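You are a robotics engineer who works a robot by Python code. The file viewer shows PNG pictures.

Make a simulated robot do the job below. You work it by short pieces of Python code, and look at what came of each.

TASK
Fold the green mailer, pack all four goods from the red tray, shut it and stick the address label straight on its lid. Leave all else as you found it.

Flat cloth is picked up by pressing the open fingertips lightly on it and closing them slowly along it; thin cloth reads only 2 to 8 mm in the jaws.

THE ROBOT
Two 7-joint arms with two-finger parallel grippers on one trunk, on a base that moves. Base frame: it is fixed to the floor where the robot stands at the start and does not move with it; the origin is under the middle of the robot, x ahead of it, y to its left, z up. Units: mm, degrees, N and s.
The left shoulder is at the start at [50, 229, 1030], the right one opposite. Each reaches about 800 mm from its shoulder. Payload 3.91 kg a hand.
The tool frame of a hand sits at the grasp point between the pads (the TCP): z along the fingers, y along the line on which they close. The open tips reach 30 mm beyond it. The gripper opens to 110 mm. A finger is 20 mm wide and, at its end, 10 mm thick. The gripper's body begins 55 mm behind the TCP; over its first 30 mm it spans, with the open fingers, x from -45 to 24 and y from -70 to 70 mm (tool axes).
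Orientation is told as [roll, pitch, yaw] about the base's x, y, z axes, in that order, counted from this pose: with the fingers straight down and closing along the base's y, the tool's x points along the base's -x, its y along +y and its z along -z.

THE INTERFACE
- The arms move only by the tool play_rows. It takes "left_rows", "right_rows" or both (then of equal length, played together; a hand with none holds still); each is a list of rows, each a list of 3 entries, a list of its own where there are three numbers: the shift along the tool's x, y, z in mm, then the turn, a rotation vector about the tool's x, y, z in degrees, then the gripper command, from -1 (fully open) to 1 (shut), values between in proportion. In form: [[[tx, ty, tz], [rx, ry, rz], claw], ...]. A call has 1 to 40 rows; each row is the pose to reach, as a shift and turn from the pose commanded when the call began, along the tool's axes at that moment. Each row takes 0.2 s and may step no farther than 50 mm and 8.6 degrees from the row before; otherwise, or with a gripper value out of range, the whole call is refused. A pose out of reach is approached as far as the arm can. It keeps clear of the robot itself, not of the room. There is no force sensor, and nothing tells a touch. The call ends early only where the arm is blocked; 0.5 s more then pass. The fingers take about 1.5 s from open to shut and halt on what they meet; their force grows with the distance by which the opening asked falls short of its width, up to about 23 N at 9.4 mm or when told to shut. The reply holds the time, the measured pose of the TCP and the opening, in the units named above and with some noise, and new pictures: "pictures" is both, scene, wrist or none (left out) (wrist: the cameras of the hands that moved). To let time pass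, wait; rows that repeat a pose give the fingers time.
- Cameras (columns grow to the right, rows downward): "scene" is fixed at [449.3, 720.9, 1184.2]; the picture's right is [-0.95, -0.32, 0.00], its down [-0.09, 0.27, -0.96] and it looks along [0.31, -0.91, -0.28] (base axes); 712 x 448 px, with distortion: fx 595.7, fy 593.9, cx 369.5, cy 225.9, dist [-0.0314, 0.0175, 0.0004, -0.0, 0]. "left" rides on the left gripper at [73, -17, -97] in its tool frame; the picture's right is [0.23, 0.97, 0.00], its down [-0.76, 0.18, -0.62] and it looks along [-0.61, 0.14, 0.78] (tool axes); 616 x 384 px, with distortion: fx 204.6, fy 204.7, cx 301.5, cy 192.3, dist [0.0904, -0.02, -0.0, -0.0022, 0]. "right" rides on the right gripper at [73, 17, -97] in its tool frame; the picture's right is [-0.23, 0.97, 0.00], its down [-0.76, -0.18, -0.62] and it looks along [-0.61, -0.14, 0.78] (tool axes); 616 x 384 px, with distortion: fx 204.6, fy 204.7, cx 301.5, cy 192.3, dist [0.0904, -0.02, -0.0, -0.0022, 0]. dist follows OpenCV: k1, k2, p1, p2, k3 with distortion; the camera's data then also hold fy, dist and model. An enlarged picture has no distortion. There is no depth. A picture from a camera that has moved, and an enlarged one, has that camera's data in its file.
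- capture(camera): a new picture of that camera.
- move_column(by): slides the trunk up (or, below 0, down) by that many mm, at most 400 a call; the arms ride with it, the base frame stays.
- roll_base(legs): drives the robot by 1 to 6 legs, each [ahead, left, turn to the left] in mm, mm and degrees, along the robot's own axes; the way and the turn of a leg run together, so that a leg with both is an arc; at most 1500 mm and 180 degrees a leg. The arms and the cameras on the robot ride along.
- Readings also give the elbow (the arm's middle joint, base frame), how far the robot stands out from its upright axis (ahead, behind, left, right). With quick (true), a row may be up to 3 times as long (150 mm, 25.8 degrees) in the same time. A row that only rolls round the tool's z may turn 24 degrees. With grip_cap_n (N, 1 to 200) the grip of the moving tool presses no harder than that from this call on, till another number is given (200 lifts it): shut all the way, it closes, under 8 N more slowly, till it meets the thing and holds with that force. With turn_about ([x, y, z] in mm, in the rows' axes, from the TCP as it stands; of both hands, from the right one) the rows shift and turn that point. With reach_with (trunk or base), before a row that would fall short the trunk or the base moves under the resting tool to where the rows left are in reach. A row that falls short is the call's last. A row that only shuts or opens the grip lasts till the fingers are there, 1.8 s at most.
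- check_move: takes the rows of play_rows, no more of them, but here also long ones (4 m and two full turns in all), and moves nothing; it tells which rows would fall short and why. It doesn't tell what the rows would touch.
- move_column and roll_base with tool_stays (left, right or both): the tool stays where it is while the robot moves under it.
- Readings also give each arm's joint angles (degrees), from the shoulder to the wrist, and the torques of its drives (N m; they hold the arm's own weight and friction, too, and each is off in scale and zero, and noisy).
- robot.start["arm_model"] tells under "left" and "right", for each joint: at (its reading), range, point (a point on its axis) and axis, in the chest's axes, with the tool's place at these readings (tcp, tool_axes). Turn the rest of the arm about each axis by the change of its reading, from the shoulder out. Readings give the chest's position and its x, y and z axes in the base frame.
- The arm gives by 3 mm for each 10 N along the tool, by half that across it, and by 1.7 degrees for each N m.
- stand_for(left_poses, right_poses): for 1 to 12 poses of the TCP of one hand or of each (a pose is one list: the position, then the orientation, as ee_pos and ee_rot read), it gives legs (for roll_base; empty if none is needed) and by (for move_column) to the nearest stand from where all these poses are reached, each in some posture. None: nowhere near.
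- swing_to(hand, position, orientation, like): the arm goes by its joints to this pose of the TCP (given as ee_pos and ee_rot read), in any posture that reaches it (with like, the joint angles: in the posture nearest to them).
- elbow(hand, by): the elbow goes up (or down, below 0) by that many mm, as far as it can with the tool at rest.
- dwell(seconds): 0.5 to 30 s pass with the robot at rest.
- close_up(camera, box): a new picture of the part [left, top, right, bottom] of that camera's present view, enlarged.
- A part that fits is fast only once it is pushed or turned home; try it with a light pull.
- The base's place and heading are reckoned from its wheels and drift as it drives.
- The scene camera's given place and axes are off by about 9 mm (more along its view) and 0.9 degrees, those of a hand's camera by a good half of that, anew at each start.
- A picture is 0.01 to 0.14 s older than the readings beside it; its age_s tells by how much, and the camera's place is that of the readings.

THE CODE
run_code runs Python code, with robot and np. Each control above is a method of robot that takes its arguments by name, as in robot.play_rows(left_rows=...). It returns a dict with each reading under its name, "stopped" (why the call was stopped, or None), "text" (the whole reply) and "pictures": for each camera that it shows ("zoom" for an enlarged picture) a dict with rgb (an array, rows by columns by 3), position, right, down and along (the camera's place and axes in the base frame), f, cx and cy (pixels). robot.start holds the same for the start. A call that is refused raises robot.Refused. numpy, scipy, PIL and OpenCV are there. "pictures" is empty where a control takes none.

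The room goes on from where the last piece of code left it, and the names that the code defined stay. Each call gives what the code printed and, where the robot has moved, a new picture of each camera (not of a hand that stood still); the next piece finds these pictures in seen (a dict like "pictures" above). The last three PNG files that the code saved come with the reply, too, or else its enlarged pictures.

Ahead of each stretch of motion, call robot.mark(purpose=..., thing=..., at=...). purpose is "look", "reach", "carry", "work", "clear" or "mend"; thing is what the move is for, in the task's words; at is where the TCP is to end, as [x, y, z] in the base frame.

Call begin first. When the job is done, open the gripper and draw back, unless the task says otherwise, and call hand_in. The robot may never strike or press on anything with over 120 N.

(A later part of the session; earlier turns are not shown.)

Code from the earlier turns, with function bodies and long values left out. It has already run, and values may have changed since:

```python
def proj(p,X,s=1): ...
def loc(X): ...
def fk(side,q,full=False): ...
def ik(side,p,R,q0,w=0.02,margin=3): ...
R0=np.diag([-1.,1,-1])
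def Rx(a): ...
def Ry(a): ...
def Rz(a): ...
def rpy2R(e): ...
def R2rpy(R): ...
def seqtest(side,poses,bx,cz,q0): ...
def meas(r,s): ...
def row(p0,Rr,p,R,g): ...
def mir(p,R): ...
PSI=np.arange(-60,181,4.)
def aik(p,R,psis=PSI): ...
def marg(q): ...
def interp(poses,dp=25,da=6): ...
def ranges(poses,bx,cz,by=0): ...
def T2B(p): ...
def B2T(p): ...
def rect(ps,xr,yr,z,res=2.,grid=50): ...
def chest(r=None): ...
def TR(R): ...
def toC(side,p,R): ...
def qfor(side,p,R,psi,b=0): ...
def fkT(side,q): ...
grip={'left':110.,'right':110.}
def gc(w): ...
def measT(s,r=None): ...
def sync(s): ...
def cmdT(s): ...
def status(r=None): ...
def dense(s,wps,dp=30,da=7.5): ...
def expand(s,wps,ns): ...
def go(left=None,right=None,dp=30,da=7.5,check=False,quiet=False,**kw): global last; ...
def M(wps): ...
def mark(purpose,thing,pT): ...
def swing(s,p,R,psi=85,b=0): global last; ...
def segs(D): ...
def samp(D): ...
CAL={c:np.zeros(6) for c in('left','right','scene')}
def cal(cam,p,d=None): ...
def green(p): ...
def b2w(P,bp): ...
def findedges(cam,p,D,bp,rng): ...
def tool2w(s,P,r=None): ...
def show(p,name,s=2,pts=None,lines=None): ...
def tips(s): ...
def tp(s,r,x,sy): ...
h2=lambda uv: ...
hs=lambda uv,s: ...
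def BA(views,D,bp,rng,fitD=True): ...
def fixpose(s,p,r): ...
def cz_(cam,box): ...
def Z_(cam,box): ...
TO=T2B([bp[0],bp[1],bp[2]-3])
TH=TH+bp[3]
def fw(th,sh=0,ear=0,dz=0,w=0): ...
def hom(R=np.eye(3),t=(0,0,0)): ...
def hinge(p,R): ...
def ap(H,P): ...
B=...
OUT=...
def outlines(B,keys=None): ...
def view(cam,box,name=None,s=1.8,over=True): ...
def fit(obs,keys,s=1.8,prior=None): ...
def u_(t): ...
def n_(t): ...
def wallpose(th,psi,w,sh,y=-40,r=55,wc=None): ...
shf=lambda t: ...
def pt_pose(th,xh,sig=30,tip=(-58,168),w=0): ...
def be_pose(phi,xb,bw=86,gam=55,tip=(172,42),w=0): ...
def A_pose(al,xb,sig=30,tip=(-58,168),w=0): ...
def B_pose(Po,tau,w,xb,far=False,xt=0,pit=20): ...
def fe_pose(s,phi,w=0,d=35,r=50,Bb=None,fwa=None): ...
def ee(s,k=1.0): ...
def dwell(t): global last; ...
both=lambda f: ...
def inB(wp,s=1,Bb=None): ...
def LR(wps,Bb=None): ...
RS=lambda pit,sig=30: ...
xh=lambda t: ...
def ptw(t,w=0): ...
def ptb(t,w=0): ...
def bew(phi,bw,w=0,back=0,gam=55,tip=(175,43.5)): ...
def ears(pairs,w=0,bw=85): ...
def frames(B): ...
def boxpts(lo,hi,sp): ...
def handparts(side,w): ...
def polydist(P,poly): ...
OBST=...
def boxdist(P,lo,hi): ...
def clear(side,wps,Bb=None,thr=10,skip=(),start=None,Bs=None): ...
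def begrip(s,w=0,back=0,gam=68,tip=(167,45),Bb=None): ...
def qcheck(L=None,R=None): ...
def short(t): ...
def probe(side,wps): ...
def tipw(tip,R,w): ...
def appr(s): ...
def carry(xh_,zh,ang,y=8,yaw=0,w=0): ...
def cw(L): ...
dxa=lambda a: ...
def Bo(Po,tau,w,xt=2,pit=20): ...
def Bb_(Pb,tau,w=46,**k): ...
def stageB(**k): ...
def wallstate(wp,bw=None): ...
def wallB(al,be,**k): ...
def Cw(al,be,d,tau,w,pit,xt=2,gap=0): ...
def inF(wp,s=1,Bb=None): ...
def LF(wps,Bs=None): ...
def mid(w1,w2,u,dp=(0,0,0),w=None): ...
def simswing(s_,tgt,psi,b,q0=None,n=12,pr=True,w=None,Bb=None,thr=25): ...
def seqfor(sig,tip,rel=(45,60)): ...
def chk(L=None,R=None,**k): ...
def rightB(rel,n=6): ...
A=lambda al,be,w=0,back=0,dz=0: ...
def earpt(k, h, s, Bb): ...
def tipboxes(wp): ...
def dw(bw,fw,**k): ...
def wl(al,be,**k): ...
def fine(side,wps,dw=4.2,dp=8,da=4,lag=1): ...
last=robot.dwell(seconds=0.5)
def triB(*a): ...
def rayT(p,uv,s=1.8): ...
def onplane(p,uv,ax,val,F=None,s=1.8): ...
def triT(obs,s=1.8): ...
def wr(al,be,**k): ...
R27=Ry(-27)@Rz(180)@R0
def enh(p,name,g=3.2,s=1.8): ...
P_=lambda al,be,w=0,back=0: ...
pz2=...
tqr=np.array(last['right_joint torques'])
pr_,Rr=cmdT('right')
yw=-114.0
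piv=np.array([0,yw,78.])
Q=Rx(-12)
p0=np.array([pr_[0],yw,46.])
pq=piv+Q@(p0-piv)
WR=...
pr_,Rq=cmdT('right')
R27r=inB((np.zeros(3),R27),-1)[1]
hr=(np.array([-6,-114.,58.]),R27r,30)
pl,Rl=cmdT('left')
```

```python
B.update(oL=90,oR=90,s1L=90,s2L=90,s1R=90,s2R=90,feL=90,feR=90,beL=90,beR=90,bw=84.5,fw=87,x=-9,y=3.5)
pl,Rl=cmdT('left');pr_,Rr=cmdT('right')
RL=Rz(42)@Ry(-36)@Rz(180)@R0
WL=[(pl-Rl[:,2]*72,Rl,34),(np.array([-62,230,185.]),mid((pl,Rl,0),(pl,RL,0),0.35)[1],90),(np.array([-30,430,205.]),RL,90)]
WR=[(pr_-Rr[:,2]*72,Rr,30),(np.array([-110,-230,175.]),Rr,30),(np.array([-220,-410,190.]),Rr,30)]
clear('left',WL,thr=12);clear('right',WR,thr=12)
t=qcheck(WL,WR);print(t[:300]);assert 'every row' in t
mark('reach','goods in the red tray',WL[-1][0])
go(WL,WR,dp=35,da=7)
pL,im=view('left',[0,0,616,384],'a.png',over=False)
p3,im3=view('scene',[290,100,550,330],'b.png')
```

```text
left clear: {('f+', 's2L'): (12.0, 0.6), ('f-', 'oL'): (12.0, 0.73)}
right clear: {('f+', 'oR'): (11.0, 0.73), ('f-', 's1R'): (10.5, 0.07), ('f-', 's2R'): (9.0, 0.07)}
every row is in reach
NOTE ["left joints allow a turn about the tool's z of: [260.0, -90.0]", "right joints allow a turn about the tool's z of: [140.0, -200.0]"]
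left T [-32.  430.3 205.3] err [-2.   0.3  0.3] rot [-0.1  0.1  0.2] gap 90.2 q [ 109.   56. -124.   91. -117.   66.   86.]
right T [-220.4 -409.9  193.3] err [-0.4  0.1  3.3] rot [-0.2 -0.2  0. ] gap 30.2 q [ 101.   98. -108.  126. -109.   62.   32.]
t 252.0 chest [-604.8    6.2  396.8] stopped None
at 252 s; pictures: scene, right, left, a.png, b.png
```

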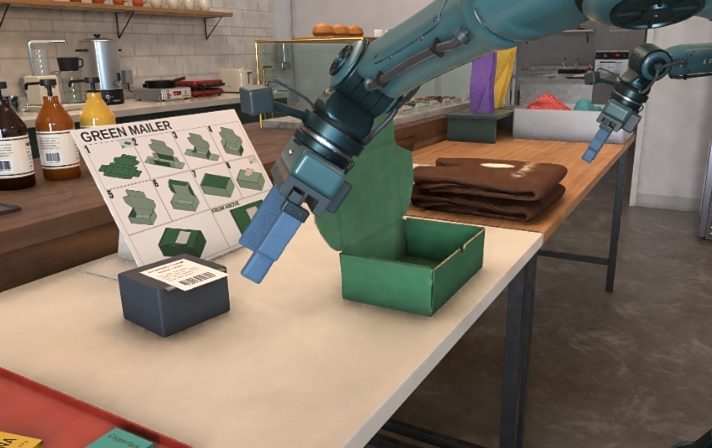

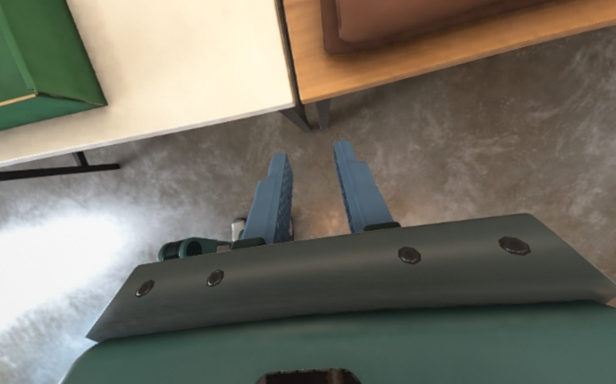

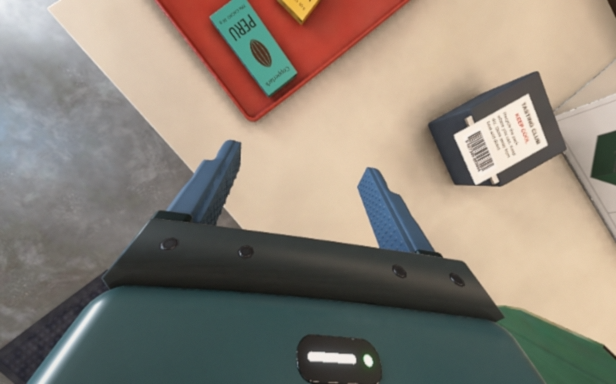

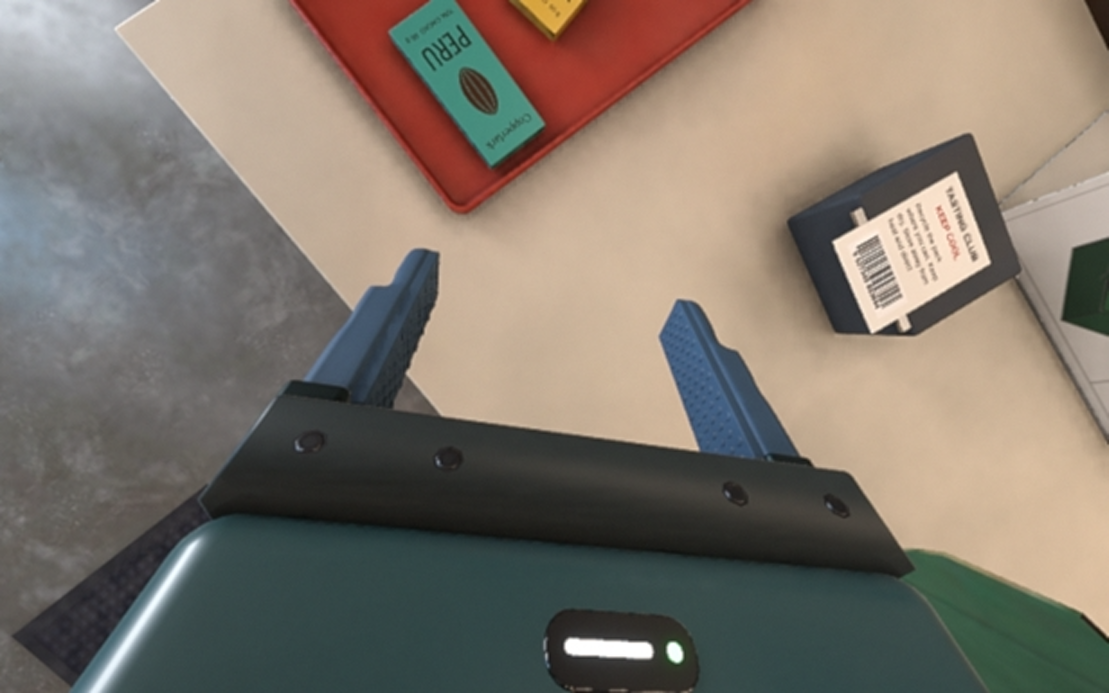

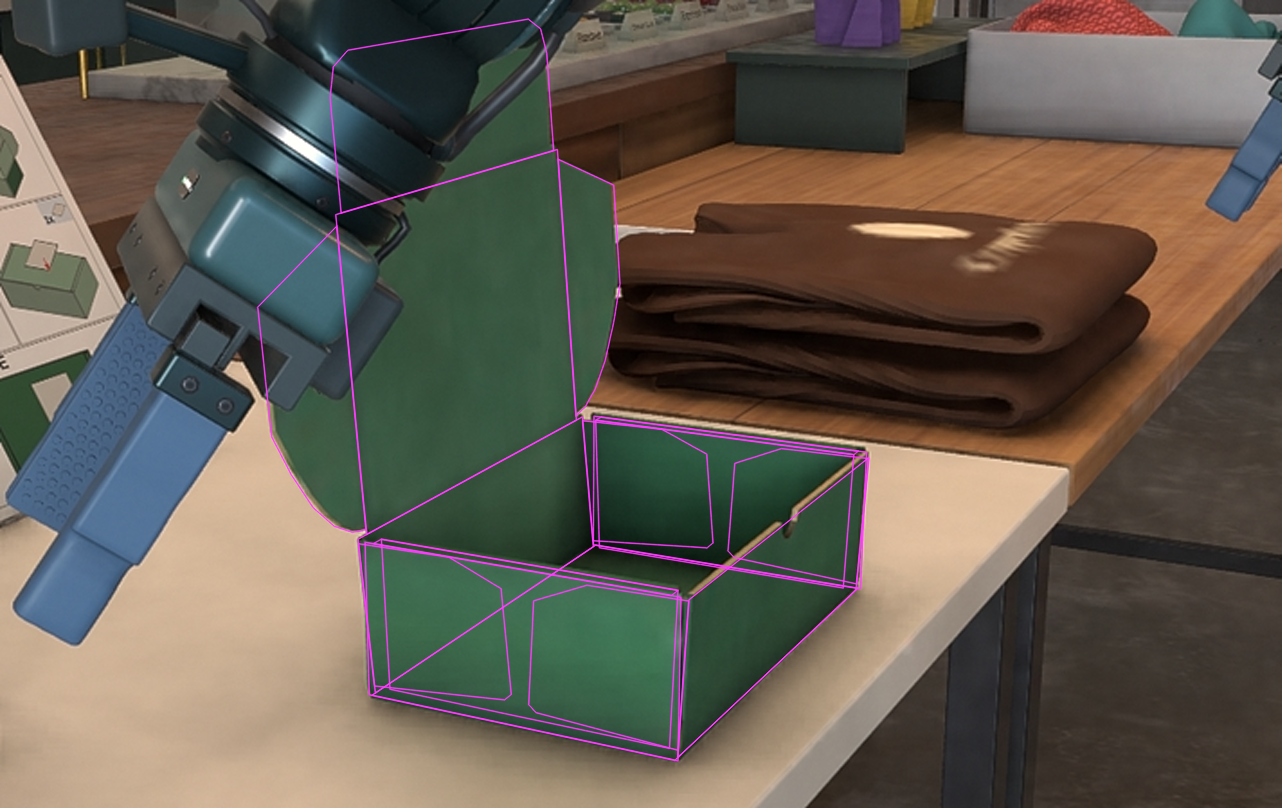

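```python
pD,im=view('left',[420,60,580,200],'a.png',over=False)
pDs,im=view('scene',[110,245,240,340],'b.png',over=False)
pT,im=view('left',[190,0,350,110],'c.png',over=False)
pTs=Z_('scene',[0,360,200,448])
```

```text
at 252 s; pictures: a.png, b.png, c.png
```

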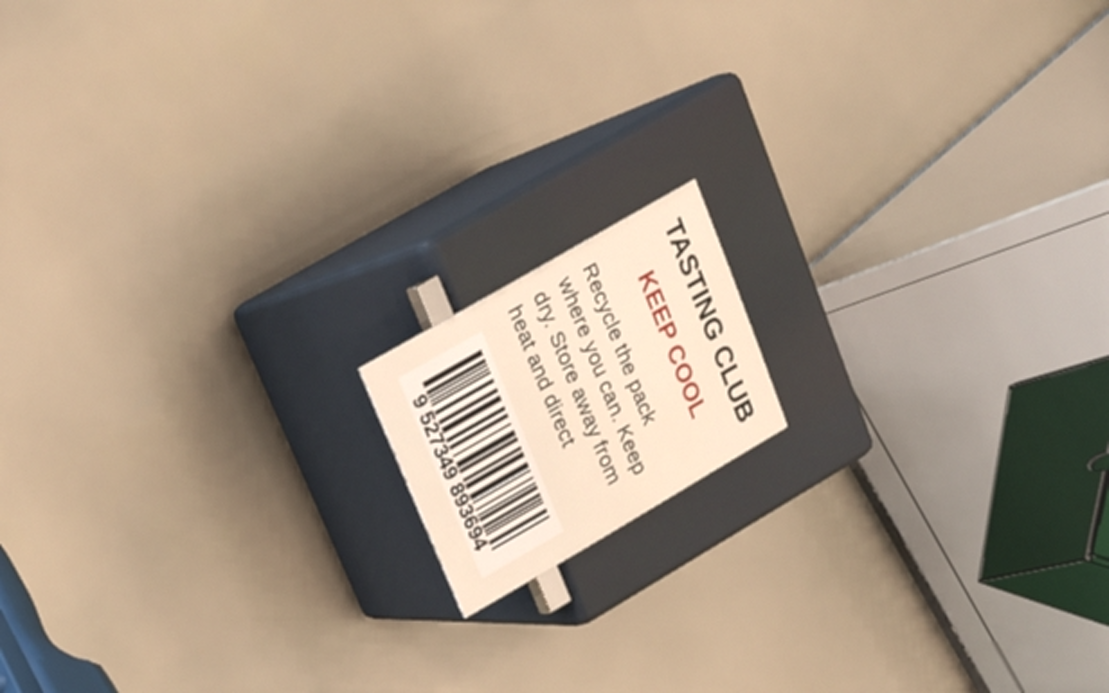

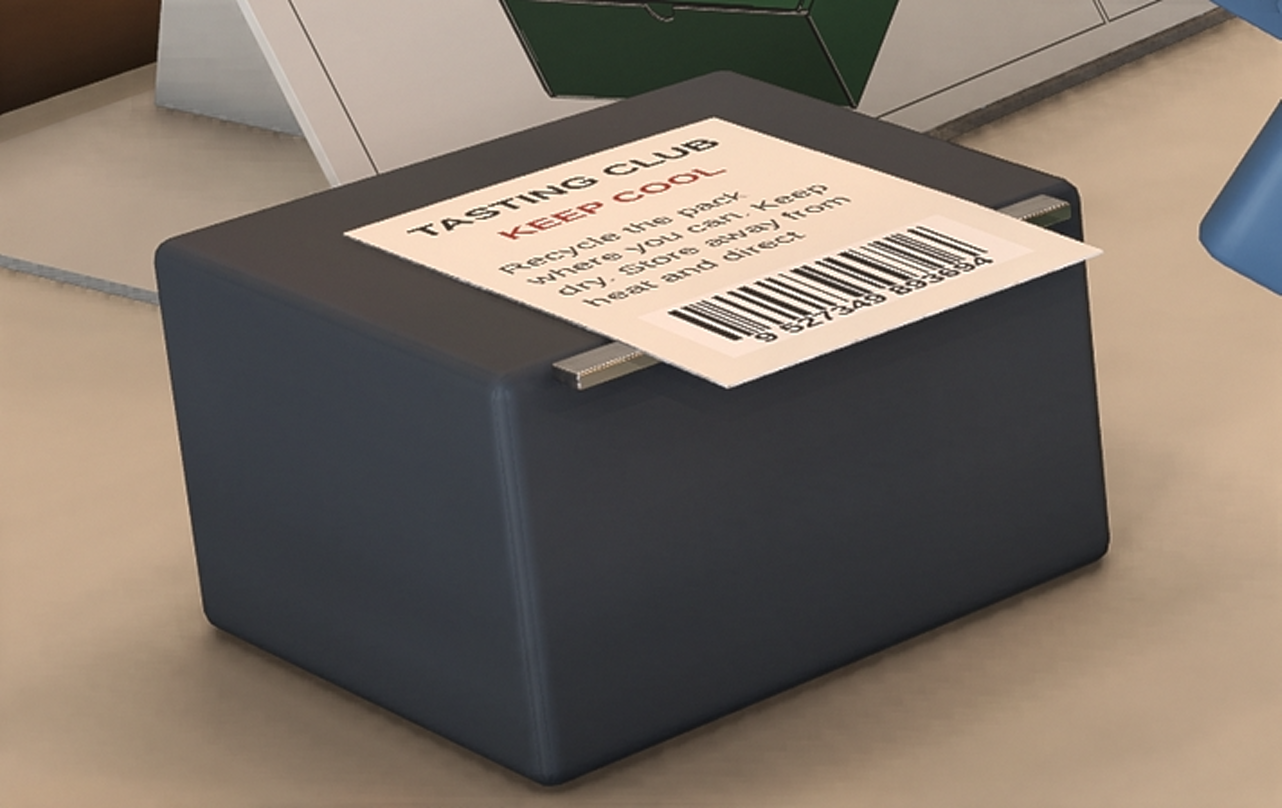

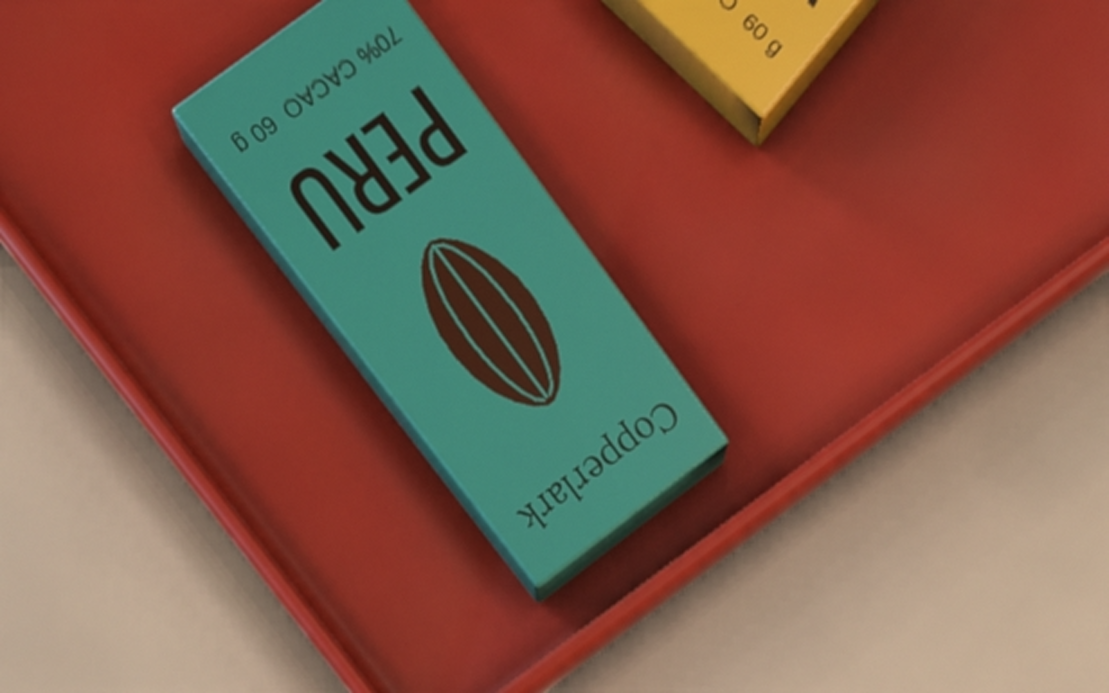

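```python
LB={}
for n,a,b in(('nl',(359,367),(727,386)),('nr',(466,617),(1103,252)),('fr',(788,427),(715,117)),('fl',(695,179),(344,233)),('barL',(418,286),(578,376)),('barR',(549,612),(1071,203))):
    X,r=triT([(pD,a),(pDs,b)]);LB[n]=X;print(n,X.round(1),r)
print('width',np.linalg.norm(LB['nl']-LB['nr']),np.linalg.norm(LB['fl']-LB['fr']),'len',np.linalg.norm(LB['nl']-LB['fl']),np.linalg.norm(LB['nr']-LB['fr']))
d=(LB['fl']+LB['fr']-LB['nl']-LB['nr'])/2;print('yaw',np.degrees(np.arctan2(d[1],d[0])))
show(pTs,'a.png',1.8)
for uv in((172,109),(537,588),(727,441),(762,122)): print(onplane(pT,uv,2,16).round(1))
print(B2T(pT['position']))
```

```text
nl [183.1 347.1  74.5] [0.5, 0.5]
nr [171.5 271.   73.7] [0.5, 0.5]
fr [283.4 252.5  75. ] [0.6, 0.6]
fl [295.1 328.2  75.4] [0.6, 0.6]
barL [210.  353.9  73.8] [0.7, 0.7]
barR [192.4 256.3  74.4] [0.7, 0.7]
width 76.95880230772532 76.57505383910076 len 113.6364282970544 113.40652432458278
yaw -9.504209690145098
[ 26.1 666.3  16. ]
[ 27.7 547.7  16. ]
[ 81.6 548.8  16. ]
[129.5 597.8  16. ]
[-42.7 448.9 333. ]
at 252 s; pictures: a.png
```

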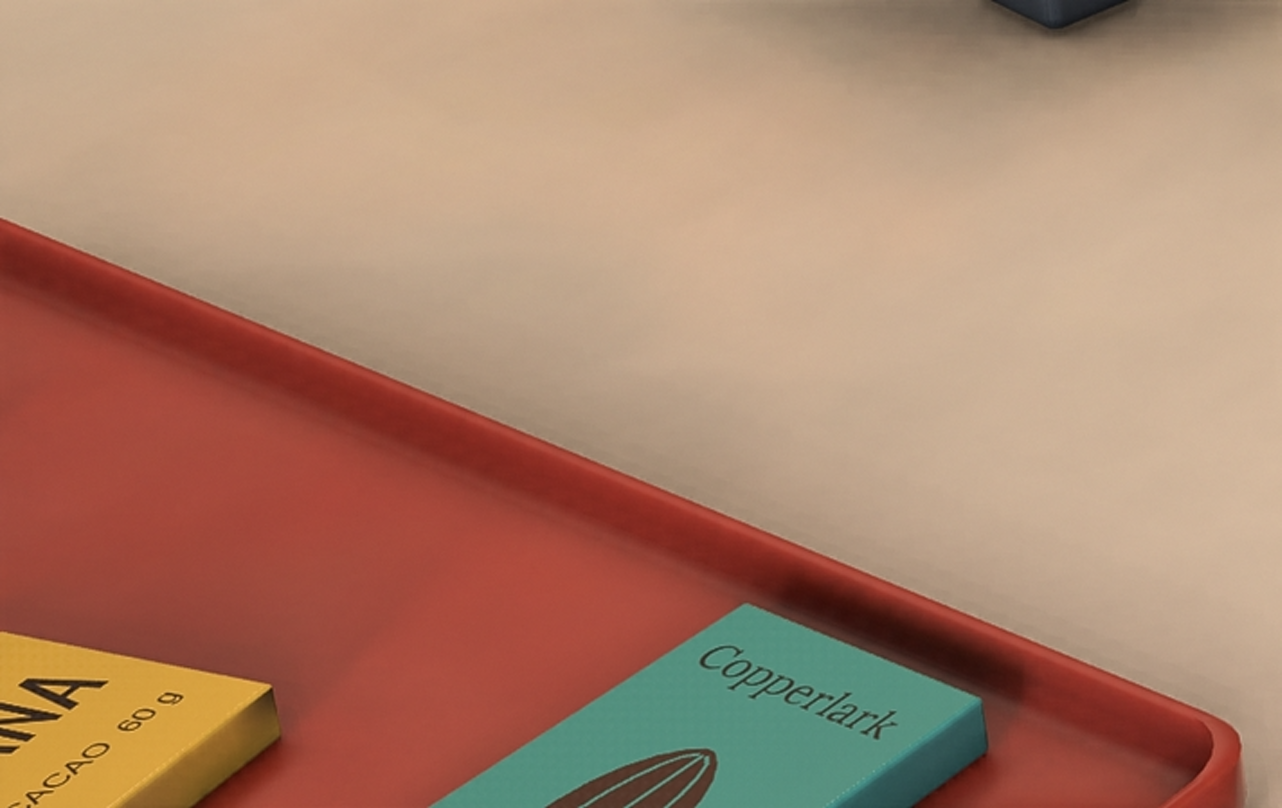

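```python
for n,a,b in(('teal top near',(537,588),(980,697)),('teal top far',(727,441),(747,603)),('teal bottom',(541,600),(987,750)),('yellow top',(762,122),(272,686)),('yellow bottom',(757,144),(280,738))):
    X,r=triT([(pT,a),(pTs,b)]);print(n,X.round(1),r)
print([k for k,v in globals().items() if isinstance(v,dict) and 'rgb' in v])
print(robot.start['text'][:200] if 'text' in robot.start else '')
print(onplane(pL,(116,28),2,0),onplane(pL,(460,211),2,18))
```

```text
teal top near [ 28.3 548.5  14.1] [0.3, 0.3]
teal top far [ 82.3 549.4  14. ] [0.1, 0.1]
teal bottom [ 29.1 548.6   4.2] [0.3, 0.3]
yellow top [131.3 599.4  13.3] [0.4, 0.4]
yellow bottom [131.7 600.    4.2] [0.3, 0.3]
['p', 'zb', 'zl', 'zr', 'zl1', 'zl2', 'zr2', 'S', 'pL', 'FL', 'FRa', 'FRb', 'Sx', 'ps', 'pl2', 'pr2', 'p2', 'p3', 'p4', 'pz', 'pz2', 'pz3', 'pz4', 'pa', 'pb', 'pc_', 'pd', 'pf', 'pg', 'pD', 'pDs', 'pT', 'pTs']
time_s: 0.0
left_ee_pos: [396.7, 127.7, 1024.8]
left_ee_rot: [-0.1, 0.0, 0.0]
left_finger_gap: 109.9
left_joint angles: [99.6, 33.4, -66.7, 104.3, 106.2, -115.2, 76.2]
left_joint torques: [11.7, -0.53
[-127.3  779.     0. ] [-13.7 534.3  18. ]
at 252 s; pictures: none, as the robot has not moved
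```

```python
pa,im=view('right',[0,90,260,290],'a.png',over=False)
pb,im=view('scene',[440,250,712,448],'b.png',over=False)
show(pz2,'c.png',1.8)
for z in (30,40):
    print([onplane(pz2,uv,2,z).round(0) for uv in((108,190),(131,275),(118,232))])
print(onplane(pL,(750,0),2,18),onplane(pL,(293,0),2,18))
```

```text
[array([121., 660.,  30.]), array([ 72., 677.,  30.]), array([ 97., 672.,  30.])]
[array([114., 607.,  40.]), array([ 68., 623.,  40.]), array([ 92., 618.,  40.])]
[283.1 531.3  18. ] [-16.3 716.3  18. ]
at 252 s; pictures: a.png, b.png, c.png
```

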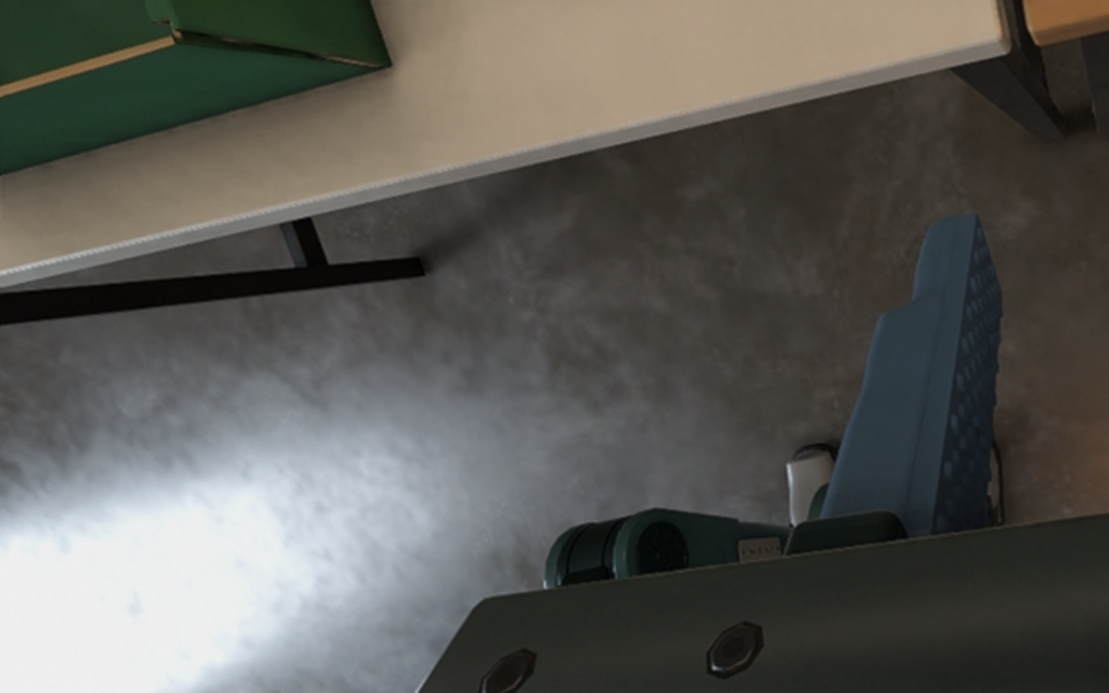

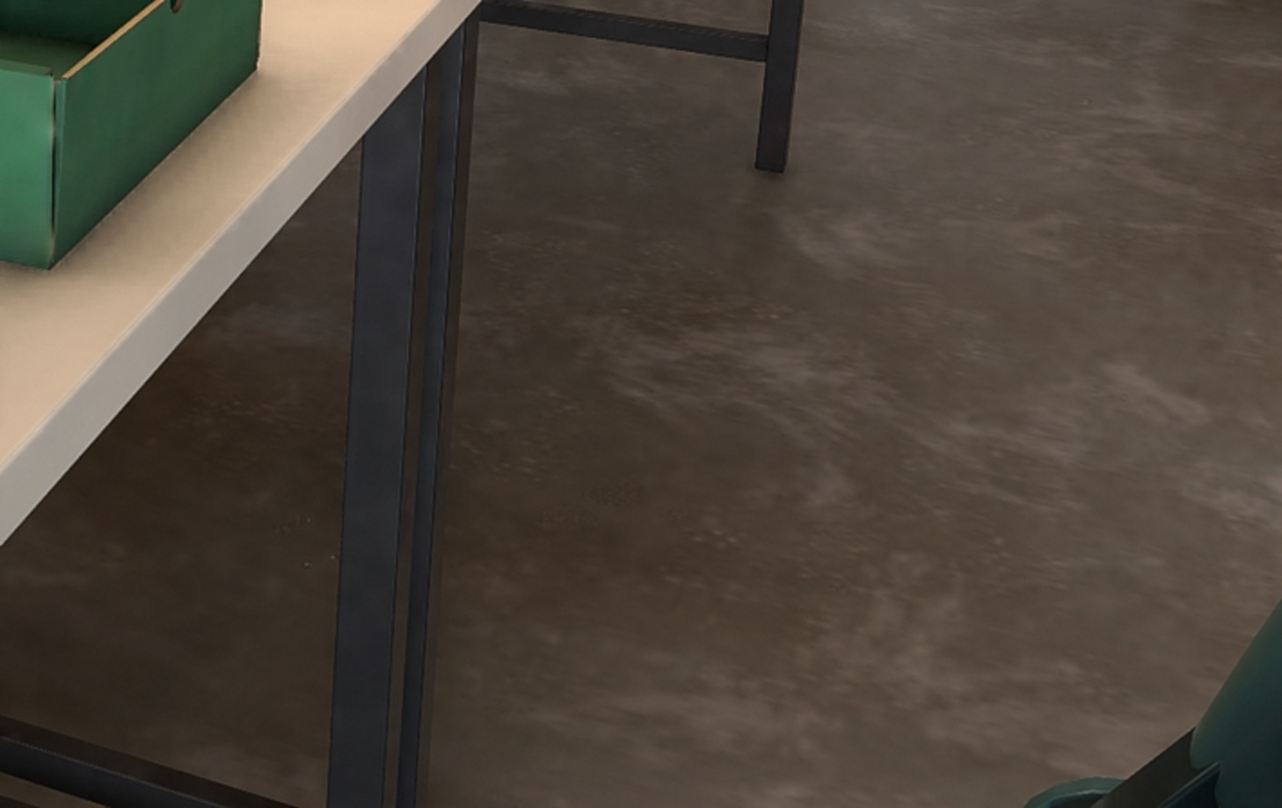

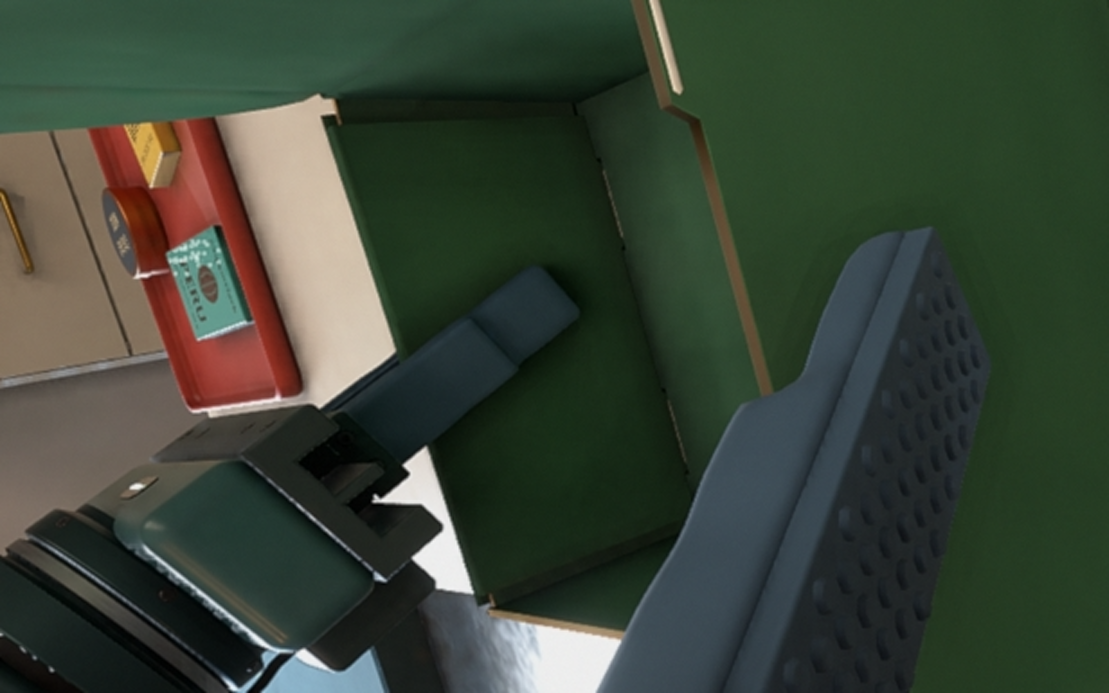

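```python
Rg=lambda yaw,lean: Rz(yaw)@Ry(-lean)@Rz(180)@R0      # camera on the leading side, heading yaw
def tp(tip,yaw,lean,w=80): return tipw(tip,Rg(yaw,lean),w)
poses=[('teal',)+tp((54,608,10),-90,18)[:2],('yellow',)+tp((196,610,10),-17,22)[:2],('purple',)+tp((305,650,10),0,32)[:2],('purpleV',)+tp((305,650,10),-90,0)[:2],('tin',)+tp((100,710,12),0,10)[:2],
('boxlow',)+tp((-9,-35,10),-90,18)[:2],('boxhigh',)+tp((-9,-35,115),-90,18)[:2],('boxP',)+tp((-9,-35,30),-90,32)[:2],('boxtin',)+tp((-9,63,12),-90,10)[:2]]
for bx,by,cz in((-400,230,399),(-400,230,320),(-385,200,340)):
    print(bx,by,cz);ranges(poses,bx,cz,by)
print(B2T(last['left_elbow']),B2T(last['right_elbow']),last['text'].split('stands out')[1][:40])
```

```text
-400 230 399
   teal  |++............+++++++#######################++............... |++............+++++++#######################++...............
 yellow  |#######################++++++.................++............. |#+++..........+++#############################++.............
 purple  |#####################++++++++++++++++++++++++++#+++.......... |##+++.........+++###############################+++..........
purpleV far
    tin  |#################+++++............++++++++++................. |###+++.........+++##########################++...............
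 boxlow  |............................................................. |.............................................................
boxhigh  |...................................+++++++++++............... |...................................+++++++++++...............
   boxP  |........................++++++++++++++++++++++++++++......... |........................++++++++++++++++++++++++++++.........
 boxtin  |......................+++++++###+++++++++.........++++....... |.......................++++++##################+++++++.......
-400 230 320
   teal  |....................+++++#################+.................. |....................+++++#################+..................
 yellow  |####################++++++................................... |##+++.........+++###########################+++..............
 purple  |###############+++++++..........................+............ |##+++..........+++#############################++............
purpleV far
    tin  |##++++++++++++++++++...........++++++++++++.................. |##+++++........+++++######################+..................
 boxlow  |...................................+++++++++................. |...................................+++++++++.................
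boxhigh  |.....................................++++...++++++........... |.....................................+++++++++++++...........
   boxP  |.........................+++++++++++++++.......+++++++....... |.........................++++++++++##########+++++++++.......
 boxtin  |.......................++++++++++++++...............+++++.... |.......................++++++++###################+++++++....
-385 200 340
   teal  |....................++++##################+.................. |....................++++##################+..................
 yellow  |######################+++++++...............++............... |#+++.........+++############################++...............
 purple  |##################++++++++...................++++............ |#+++..........+++##############################++............
purpleV far
    tin  |###++++++++++++++#++++....................................... |###+++........+++########################++..................
 boxlow  |...........................++++++++++..............+......... |...........................+++++++++++++++++++++++++.........
boxhigh  |..............................++++..................++++..... |..............................++++++++++++++++++++++++++.....
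   boxP  |......................++++++##++++++................++++..... |......................++++++######################++++++.....
 boxtin  |.....................+++++++#++++++....................+++... |......................++++++#########################+++++...
[-375.2  480.3  443.4] [-581.4 -532.2  385.6] : [626.0, 295.0, 548.0, 600.0]
chest pos
at 252 s; pictures: none, as the robot has not moved
```

```python
def score(poses,bx,by,cz,hd,b=1,lo=60,hi=130):
    Q=Rz(-hd);out=[]
    for n,p_,R_ in poses:
        q,E=aik(Q@(np.array(p_)-[bx,by,cz]),Q@R_)
        if q is None: out.append(-50);continue
        m=marg(q)[b];sel=(PSI>=lo)&(PSI<=hi)
        mm=np.minimum(m,q[b,:,3]-25)[sel];out.append(np.sort(mm)[-4])
    return np.array(out)
P2=[p_ for p_ in poses if p_[0]!='purpleV']
res=[]
for bx in(-440,-410):
  for by in(100,140,180,220,260):
    for cz in(400,340):
      for hd in(0,-10,-20,-30):
        sc=score(P2,bx,by,cz,hd);res.append((sc.min(),bx,by,cz,hd,sc.round(0).tolist()))
res.sort(reverse=True)
print([p_[0] for p_ in P2])
for r in res[:14]: print(r)
```

```text
['teal', 'yellow', 'purple', 'tin', 'boxlow', 'boxhigh', 'boxP', 'boxtin']
(np.float64(23.532105591095466), -410, 220, 400, -20, [24.0, 55.0, 28.0, 24.0, 28.0, 30.0, 37.0, 40.0])
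(np.float64(21.137015173988114), -440, 260, 340, -20, [28.0, 58.0, 31.0, 23.0, 21.0, 23.0, 31.0, 35.0])
(np.float64(19.779927018205203), -410, 260, 400, -20, [29.0, 59.0, 34.0, 26.0, 20.0, 22.0, 30.0, 34.0])
(np.float64(19.359083254338714), -440, 220, 340, -20, [21.0, 53.0, 24.0, 19.0, 29.0, 31.0, 39.0, 41.0])
(np.float64(18.893397011516953), -440, 260, 400, -20, [45.0, 52.0, 22.0, 44.0, 19.0, 22.0, 29.0, 33.0])
(np.float64(17.912514465001557), -410, 180, 400, -20, [23.0, 49.0, 18.0, 24.0, 36.0, 38.0, 44.0, 43.0])
(np.float64(15.905012779015426), -410, 220, 340, -10, [40.0, 54.0, 25.0, 45.0, 16.0, 17.0, 25.0, 29.0])
(np.float64(15.166457634126289), -410, 180, 340, -10, [38.0, 48.0, 15.0, 46.0, 24.0, 25.0, 33.0, 36.0])
(np.float64(13.918294122889236), -410, 220, 400, -10, [49.0, 48.0, 14.0, 53.0, 14.0, 17.0, 24.0, 28.0])
(np.float64(13.140980443500403), -440, 180, 340, -20, [18.0, 47.0, 13.0, 20.0, 37.0, 38.0, 46.0, 42.0])
(np.float64(12.742200202511874), -440, 220, 400, -20, [40.0, 47.0, 13.0, 42.0, 27.0, 30.0, 37.0, 41.0])
(np.float64(7.476419154469596), -410, 180, 340, -20, [7.0, 53.0, 28.0, 8.0, 37.0, 38.0, 44.0, 40.0])
(np.float64(7.139544243033026), -410, 260, 340, -10, [43.0, 55.0, 31.0, 44.0, 7.0, 9.0, 18.0, 22.0])
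(np.float64(6.935929415528097), -440, 220, 340, -10, [41.0, 45.0, 7.0, 45.0, 15.0, 16.0, 25.0, 29.0])
at 252 s; pictures: none, as the robot has not moved
```

```python
print(CAL.keys(),TO,TH)
def baseT(r=None):
    r=r or last;v=r['robot x, y, heading'];p_=B2T([v[0],v[1],0]);return p_[:2],v[2]-TH
def legto(x,y,hd):
    p0,h0=baseT();th=hd-h0;d=Rz(-h0-th/2)@np.array([x-p0[0],y-p0[1],0]);s=np.sinc(np.radians(th)/2/np.pi)
    return [float(d[0]/s),float(d[1]/s),float(th)]
def sweep(leg,n=6):
    p0,h0=baseT();out={}
    for s_ in('left','right'):
        pc,Rc=cmdT(s_);rel=Rz(-h0)@(pc-[p0[0],p0[1],0]);W_=[]
        for u in np.linspace(0,1,n+1)[1:]:
            th=leg[2]*u;d=Rz(h0+th/2)@np.array([leg[0],leg[1],0])*u*np.sinc(np.radians(th)/2/np.pi)
            W_.append((np.r_[p0,0]+d+Rz(h0+th)@rel,Rz(th)@Rc,grip[s_]))
        print(s_,[w[0].round(0).tolist() for w in W_]);clear(s_,W_,thr=40)
leg=legto(-412,225,-20);print(baseT(),leg);sweep(leg)
```

```text
dict_keys(['left', 'right', 'scene']) [ 687.7 -217.1  799.5] -10.103695500972657
(array([-606.6,    6.1]), np.float64(-0.4963044990273424)) [153.28435578482117, 251.2225195634307, -19.503695500972658]
left [[20.0, 438.0, 205.0], [71.0, 442.0, 205.0], [121.0, 444.0, 205.0], [172.0, 443.0, 205.0], [223.0, 439.0, 205.0], [273.0, 432.0, 205.0]]
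left clear: {}
right [[-217.0, -390.0, 190.0], [-213.0, -371.0, 190.0], [-208.0, -352.0, 190.0], [-202.0, -333.0, 190.0], [-195.0, -314.0, 190.0], [-187.0, -296.0, 190.0]]
right clear: {}
at 252 s; pictures: none, as the robot has not moved
```

```python
TO0,TH0=TO.copy(),TH
def Z_(cam,box):
    q=cal(cam,cz_(cam,box))
    if cam=='scene':
        Q=Rz(TH-TH0);q['position']=Q@(q['position']-TO0)+TO
        for k in('right','down','along'): q[k]=Q@q[k]
    return q
def roll(leg,**k):
    global last
    last=robot.roll_base(legs=[leg],**k)
    for s_ in('left','right'): sync(s_)
    print([l for l in last['text'].split('\n') if not any(l.startswith(x) for x in('time_s','left_','right_','trunk travel','chest ','at '))]);status();print(baseT())
mark('reach','goods in the red tray',(273,432,205))
roll(leg)
pL,im=view('left',[0,0,616,384],'a.png',over=False)
```

```text
['robot x, y, heading: [319.5, 74.3, -29.7]', 'stands out: [626.0, 295.0, 548.0, 601.0]']
left T [264.2 433.8 206. ] err [0. 0. 0.] rot [0. 0. 0.] gap 90.2 q [ 109.   56. -124.   91. -117.   66.   86.]
right T [-189.3 -297.2  192.6] err [0. 0. 0.] rot [0. 0. 0.] gap 30.2 q [ 101.   98. -108.  126. -109.   62.   32.]
t 254.9 chest [-415.5  220.1  397.9] stopped None
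(array([-413.6,  222.3]), np.float64(-19.59630449902734))
at 255 s; pictures: scene, right, left, a.png
```

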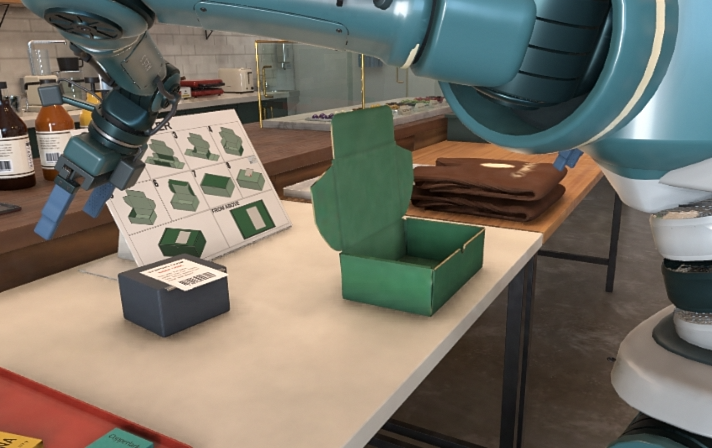

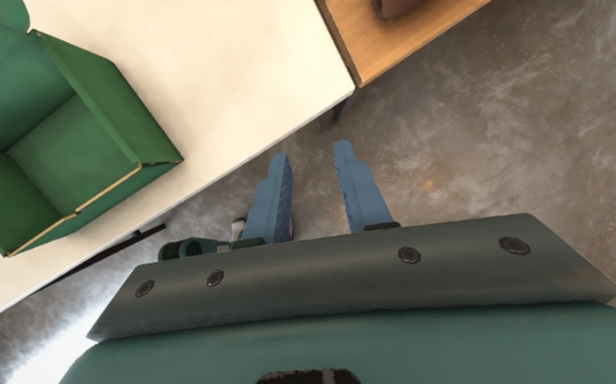

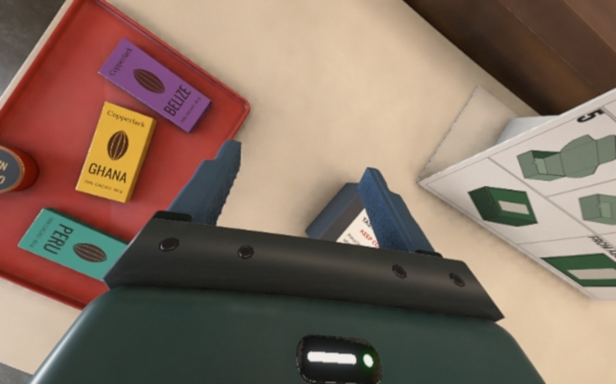

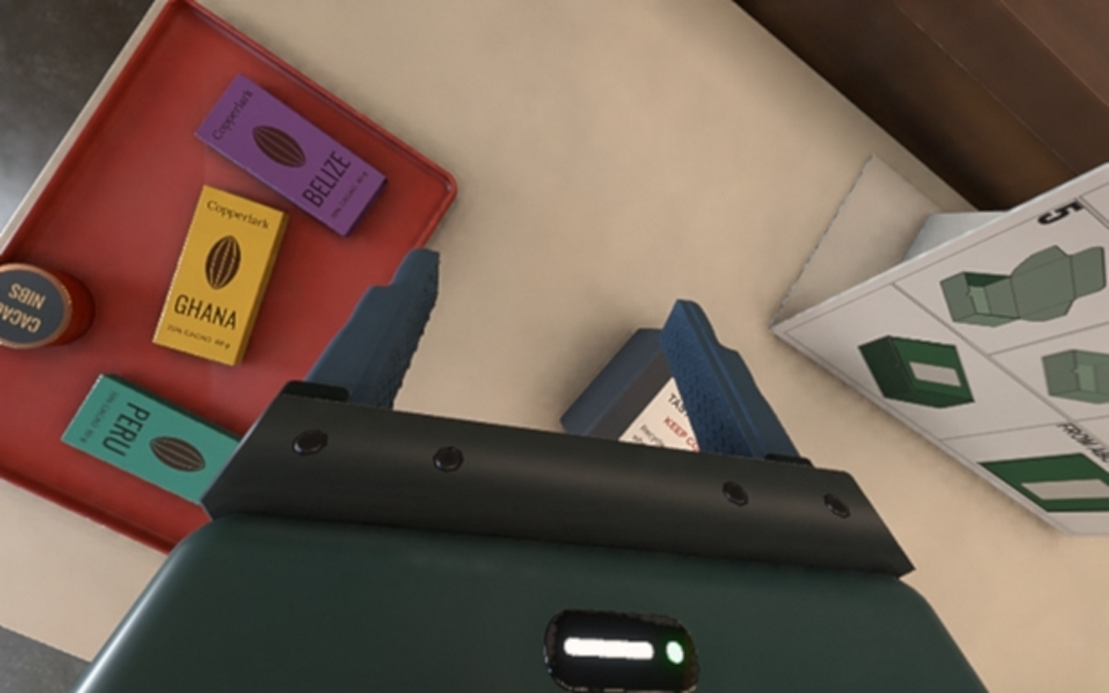

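```python
import inspect
status()
print(B)
```

```text
left T [264.2 433.8 206. ] err [0. 0. 0.] rot [0. 0. 0.] gap 90.2 q [ 109.   56. -124.   91. -117.   66.   86.]
right T [-189.3 -297.2  192.6] err [0. 0. 0.] rot [0. 0. 0.] gap 30.2 q [ 101.   98. -108.  126. -109.   62.   32.]
t 254.9 chest [-415.5  220.1  397.9] stopped None
{'x': -9, 'y': 3.5, 'z': 0, 'yaw': -0.02603415789378995, 'pitch': 0.0, 'fw': 87, 'bw': 84.5, 'lid': 1, 'flap': 0, 'feL': 90, 'feR': 90, 'beL': 90, 'beR': 90, 'oL': 90, 'oR': 90, 's1L': 90, 's1R': 90, 's2L': 90, 's2R': 90, 'wL': 0, 'wR': 0, 'roll': 0}
at 255 s; pictures: none, as the robot has not moved
```

```python
pR,imR=view('right',[0,0,616,384],'r.png')
pL,imL=view('left',[0,0,616,384],'l.png',over=False)
pS,imS=view('scene',[0,0,712,448],'s.png')
print(OUT); print(OBST)
```

```text
{'floor': [(-76.5, -120), (-76.5, 120), (76.5, 120), (76.5, -120)], 'fw': [(-76.5, -117), (-149.8, -117), (-149.8, 117), (-76.5, 117)], 'bw': [(76.5, -117), (151.5, -117), (151.5, 117), (76.5, 117)], 'lid': [(151.5, -109.5), (300, -109.5), (300, 109.5), (151.5, 109.5)], 'flap': [(300, -105), (351, -105), (364, -100), (370, -87), (370, 87), (364, 100), (351, 105), (300, 105)], 'beL': [(80, 117), (149.3, 117), (145.9, 164.5), (132.9, 189.8), (83, 189.8), (80, 186)], 'feL': [(-80, 117), (-149.3, 117), (-145.9, 164.5), (-132.9, 189.8), (-83, 189.8), (-80, 186)], 'oL': [(-78, 120), (-78, 195), (78, 195), (78, 120)], 's1L': [(-73.6, 195), (-73.6, 202), (73.6, 202), (73.6, 195)], 's2L': [(-73.6, 202), (-70.9, 275.5), (70.9, 275.5), (73.6, 202)], 'wL': [(154, 109.5), (156, 121), (163, 135), (176, 150), (195, 164), (215, 175.5), (271.3, 175.5), (294.8, 109.5)], 'beR': [(80, -117), (149.3, -117), (145.9, -164.5), (132.9, -189.8), (83, -189.8), (80, -186)], 'feR': [(-80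, -117), (-149.3, -117), (-145.9, -164.5), (-132.9, -189.8), (-83, -189.8), (-80, -186)], 'oR': [(-78, -120), (-78, -195), (78, -195), (78, -120)], 's1R': [(-73.6, -195), (-73.6, -202), (73.6, -202), (73.6, -195)], 's2R': [(-73.6, -202), (-70.9, -275.5), (70.9, -275.5), (73.6, -202)], 'wR': [(154, -109.5), (156, -121), (163, -135), (176, -150), (195, -164), (215, -175.5), (271.3, -175.5), (294.8, -109.5)]}
{'table': ((-132, -395, -25), (560, 1000, 0)), 'apron': ((-114, -380, -66), (-80, 980, -25)), 'disp': ((185, 232, 0), (320, 362, 75)), 'card': ((378, -175, 0), (480, 200, 230))}
at 255 s; pictures: r.png, l.png, s.png
```

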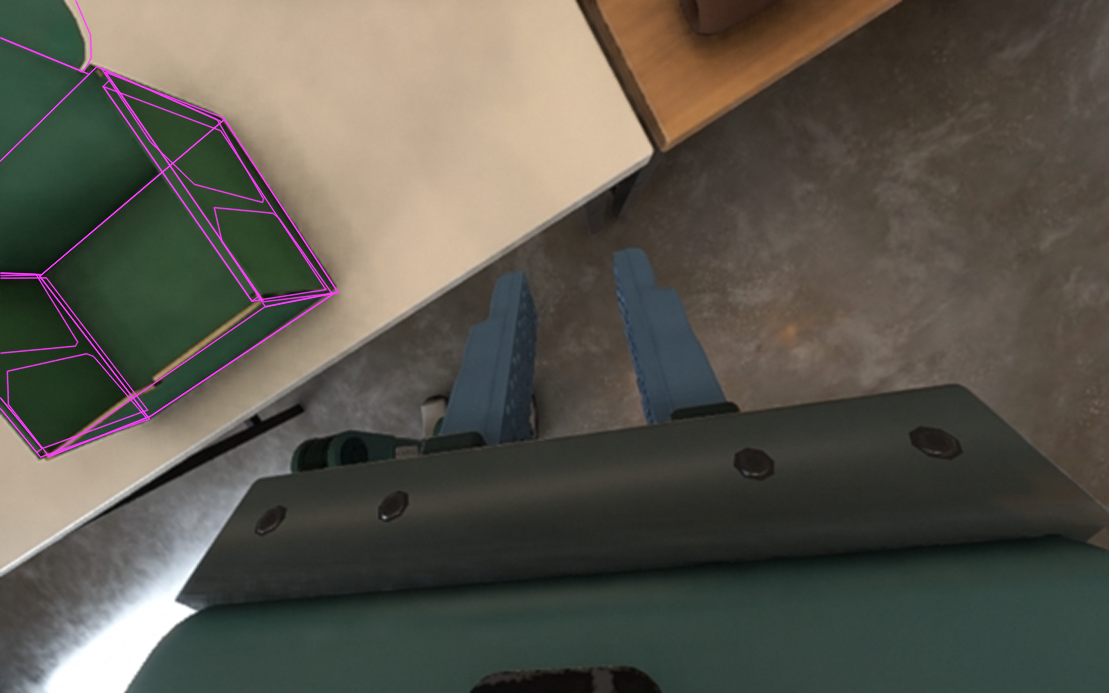

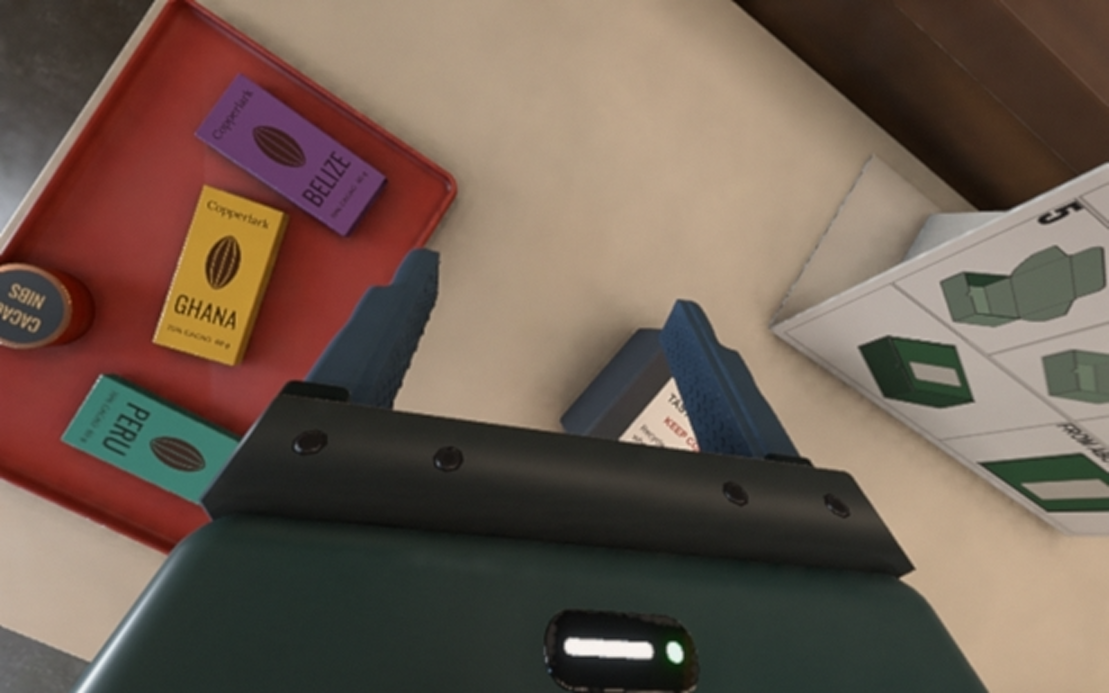

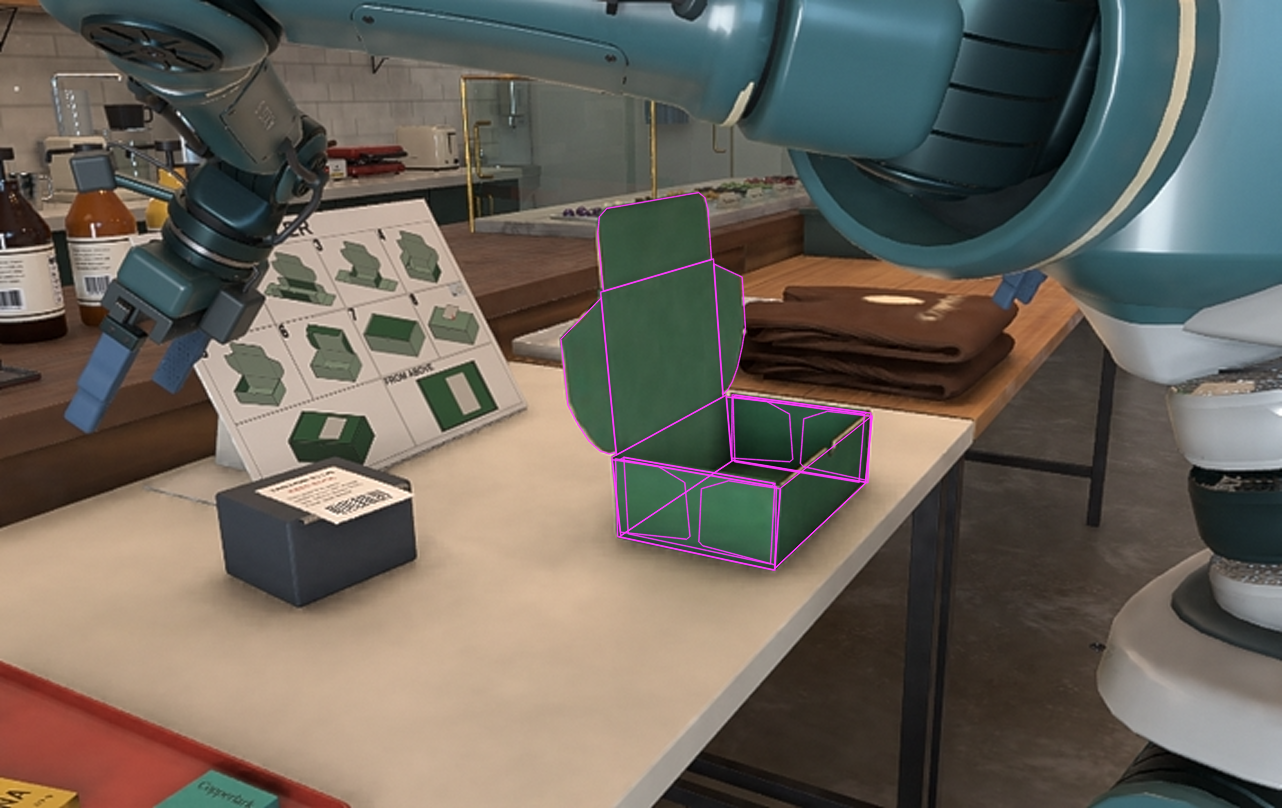

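```python
p1,_=view('left',[70,20,250,140],'a.png',over=False)
p2,_=view('left',[0,120,180,290],'b.png',over=False)
print(p1['rgb'].shape,p2['rgb'].shape)
for n,c in dict(purple=[(240,74),(385,177),(343,234),(195,133)],yellow=[(204,185),(285,212),(232,365),(152,341)],teal=[(103,375),(62,441)]).items():
    print(n,[onplane(pL,u,2,14) for u in c])
```

```text
(385, 616, 3) (385, 616, 3)
purple [array([309.7, 704.4,  14. ]), array([306.1, 586.4,  14. ]), array([252.4, 589.1,  14. ]), array([256.8, 707.4,  14. ])]
yellow [array([228.7, 684.6,  14. ]), array([243.2, 630.7,  14. ]), array([125.8, 603.7,  14. ]), array([113. , 657.1,  14. ])]
teal [array([ 75. , 671.3,  14. ]), array([ 20. , 669.8,  14. ])]
at 255 s; pictures: a.png, b.png
```

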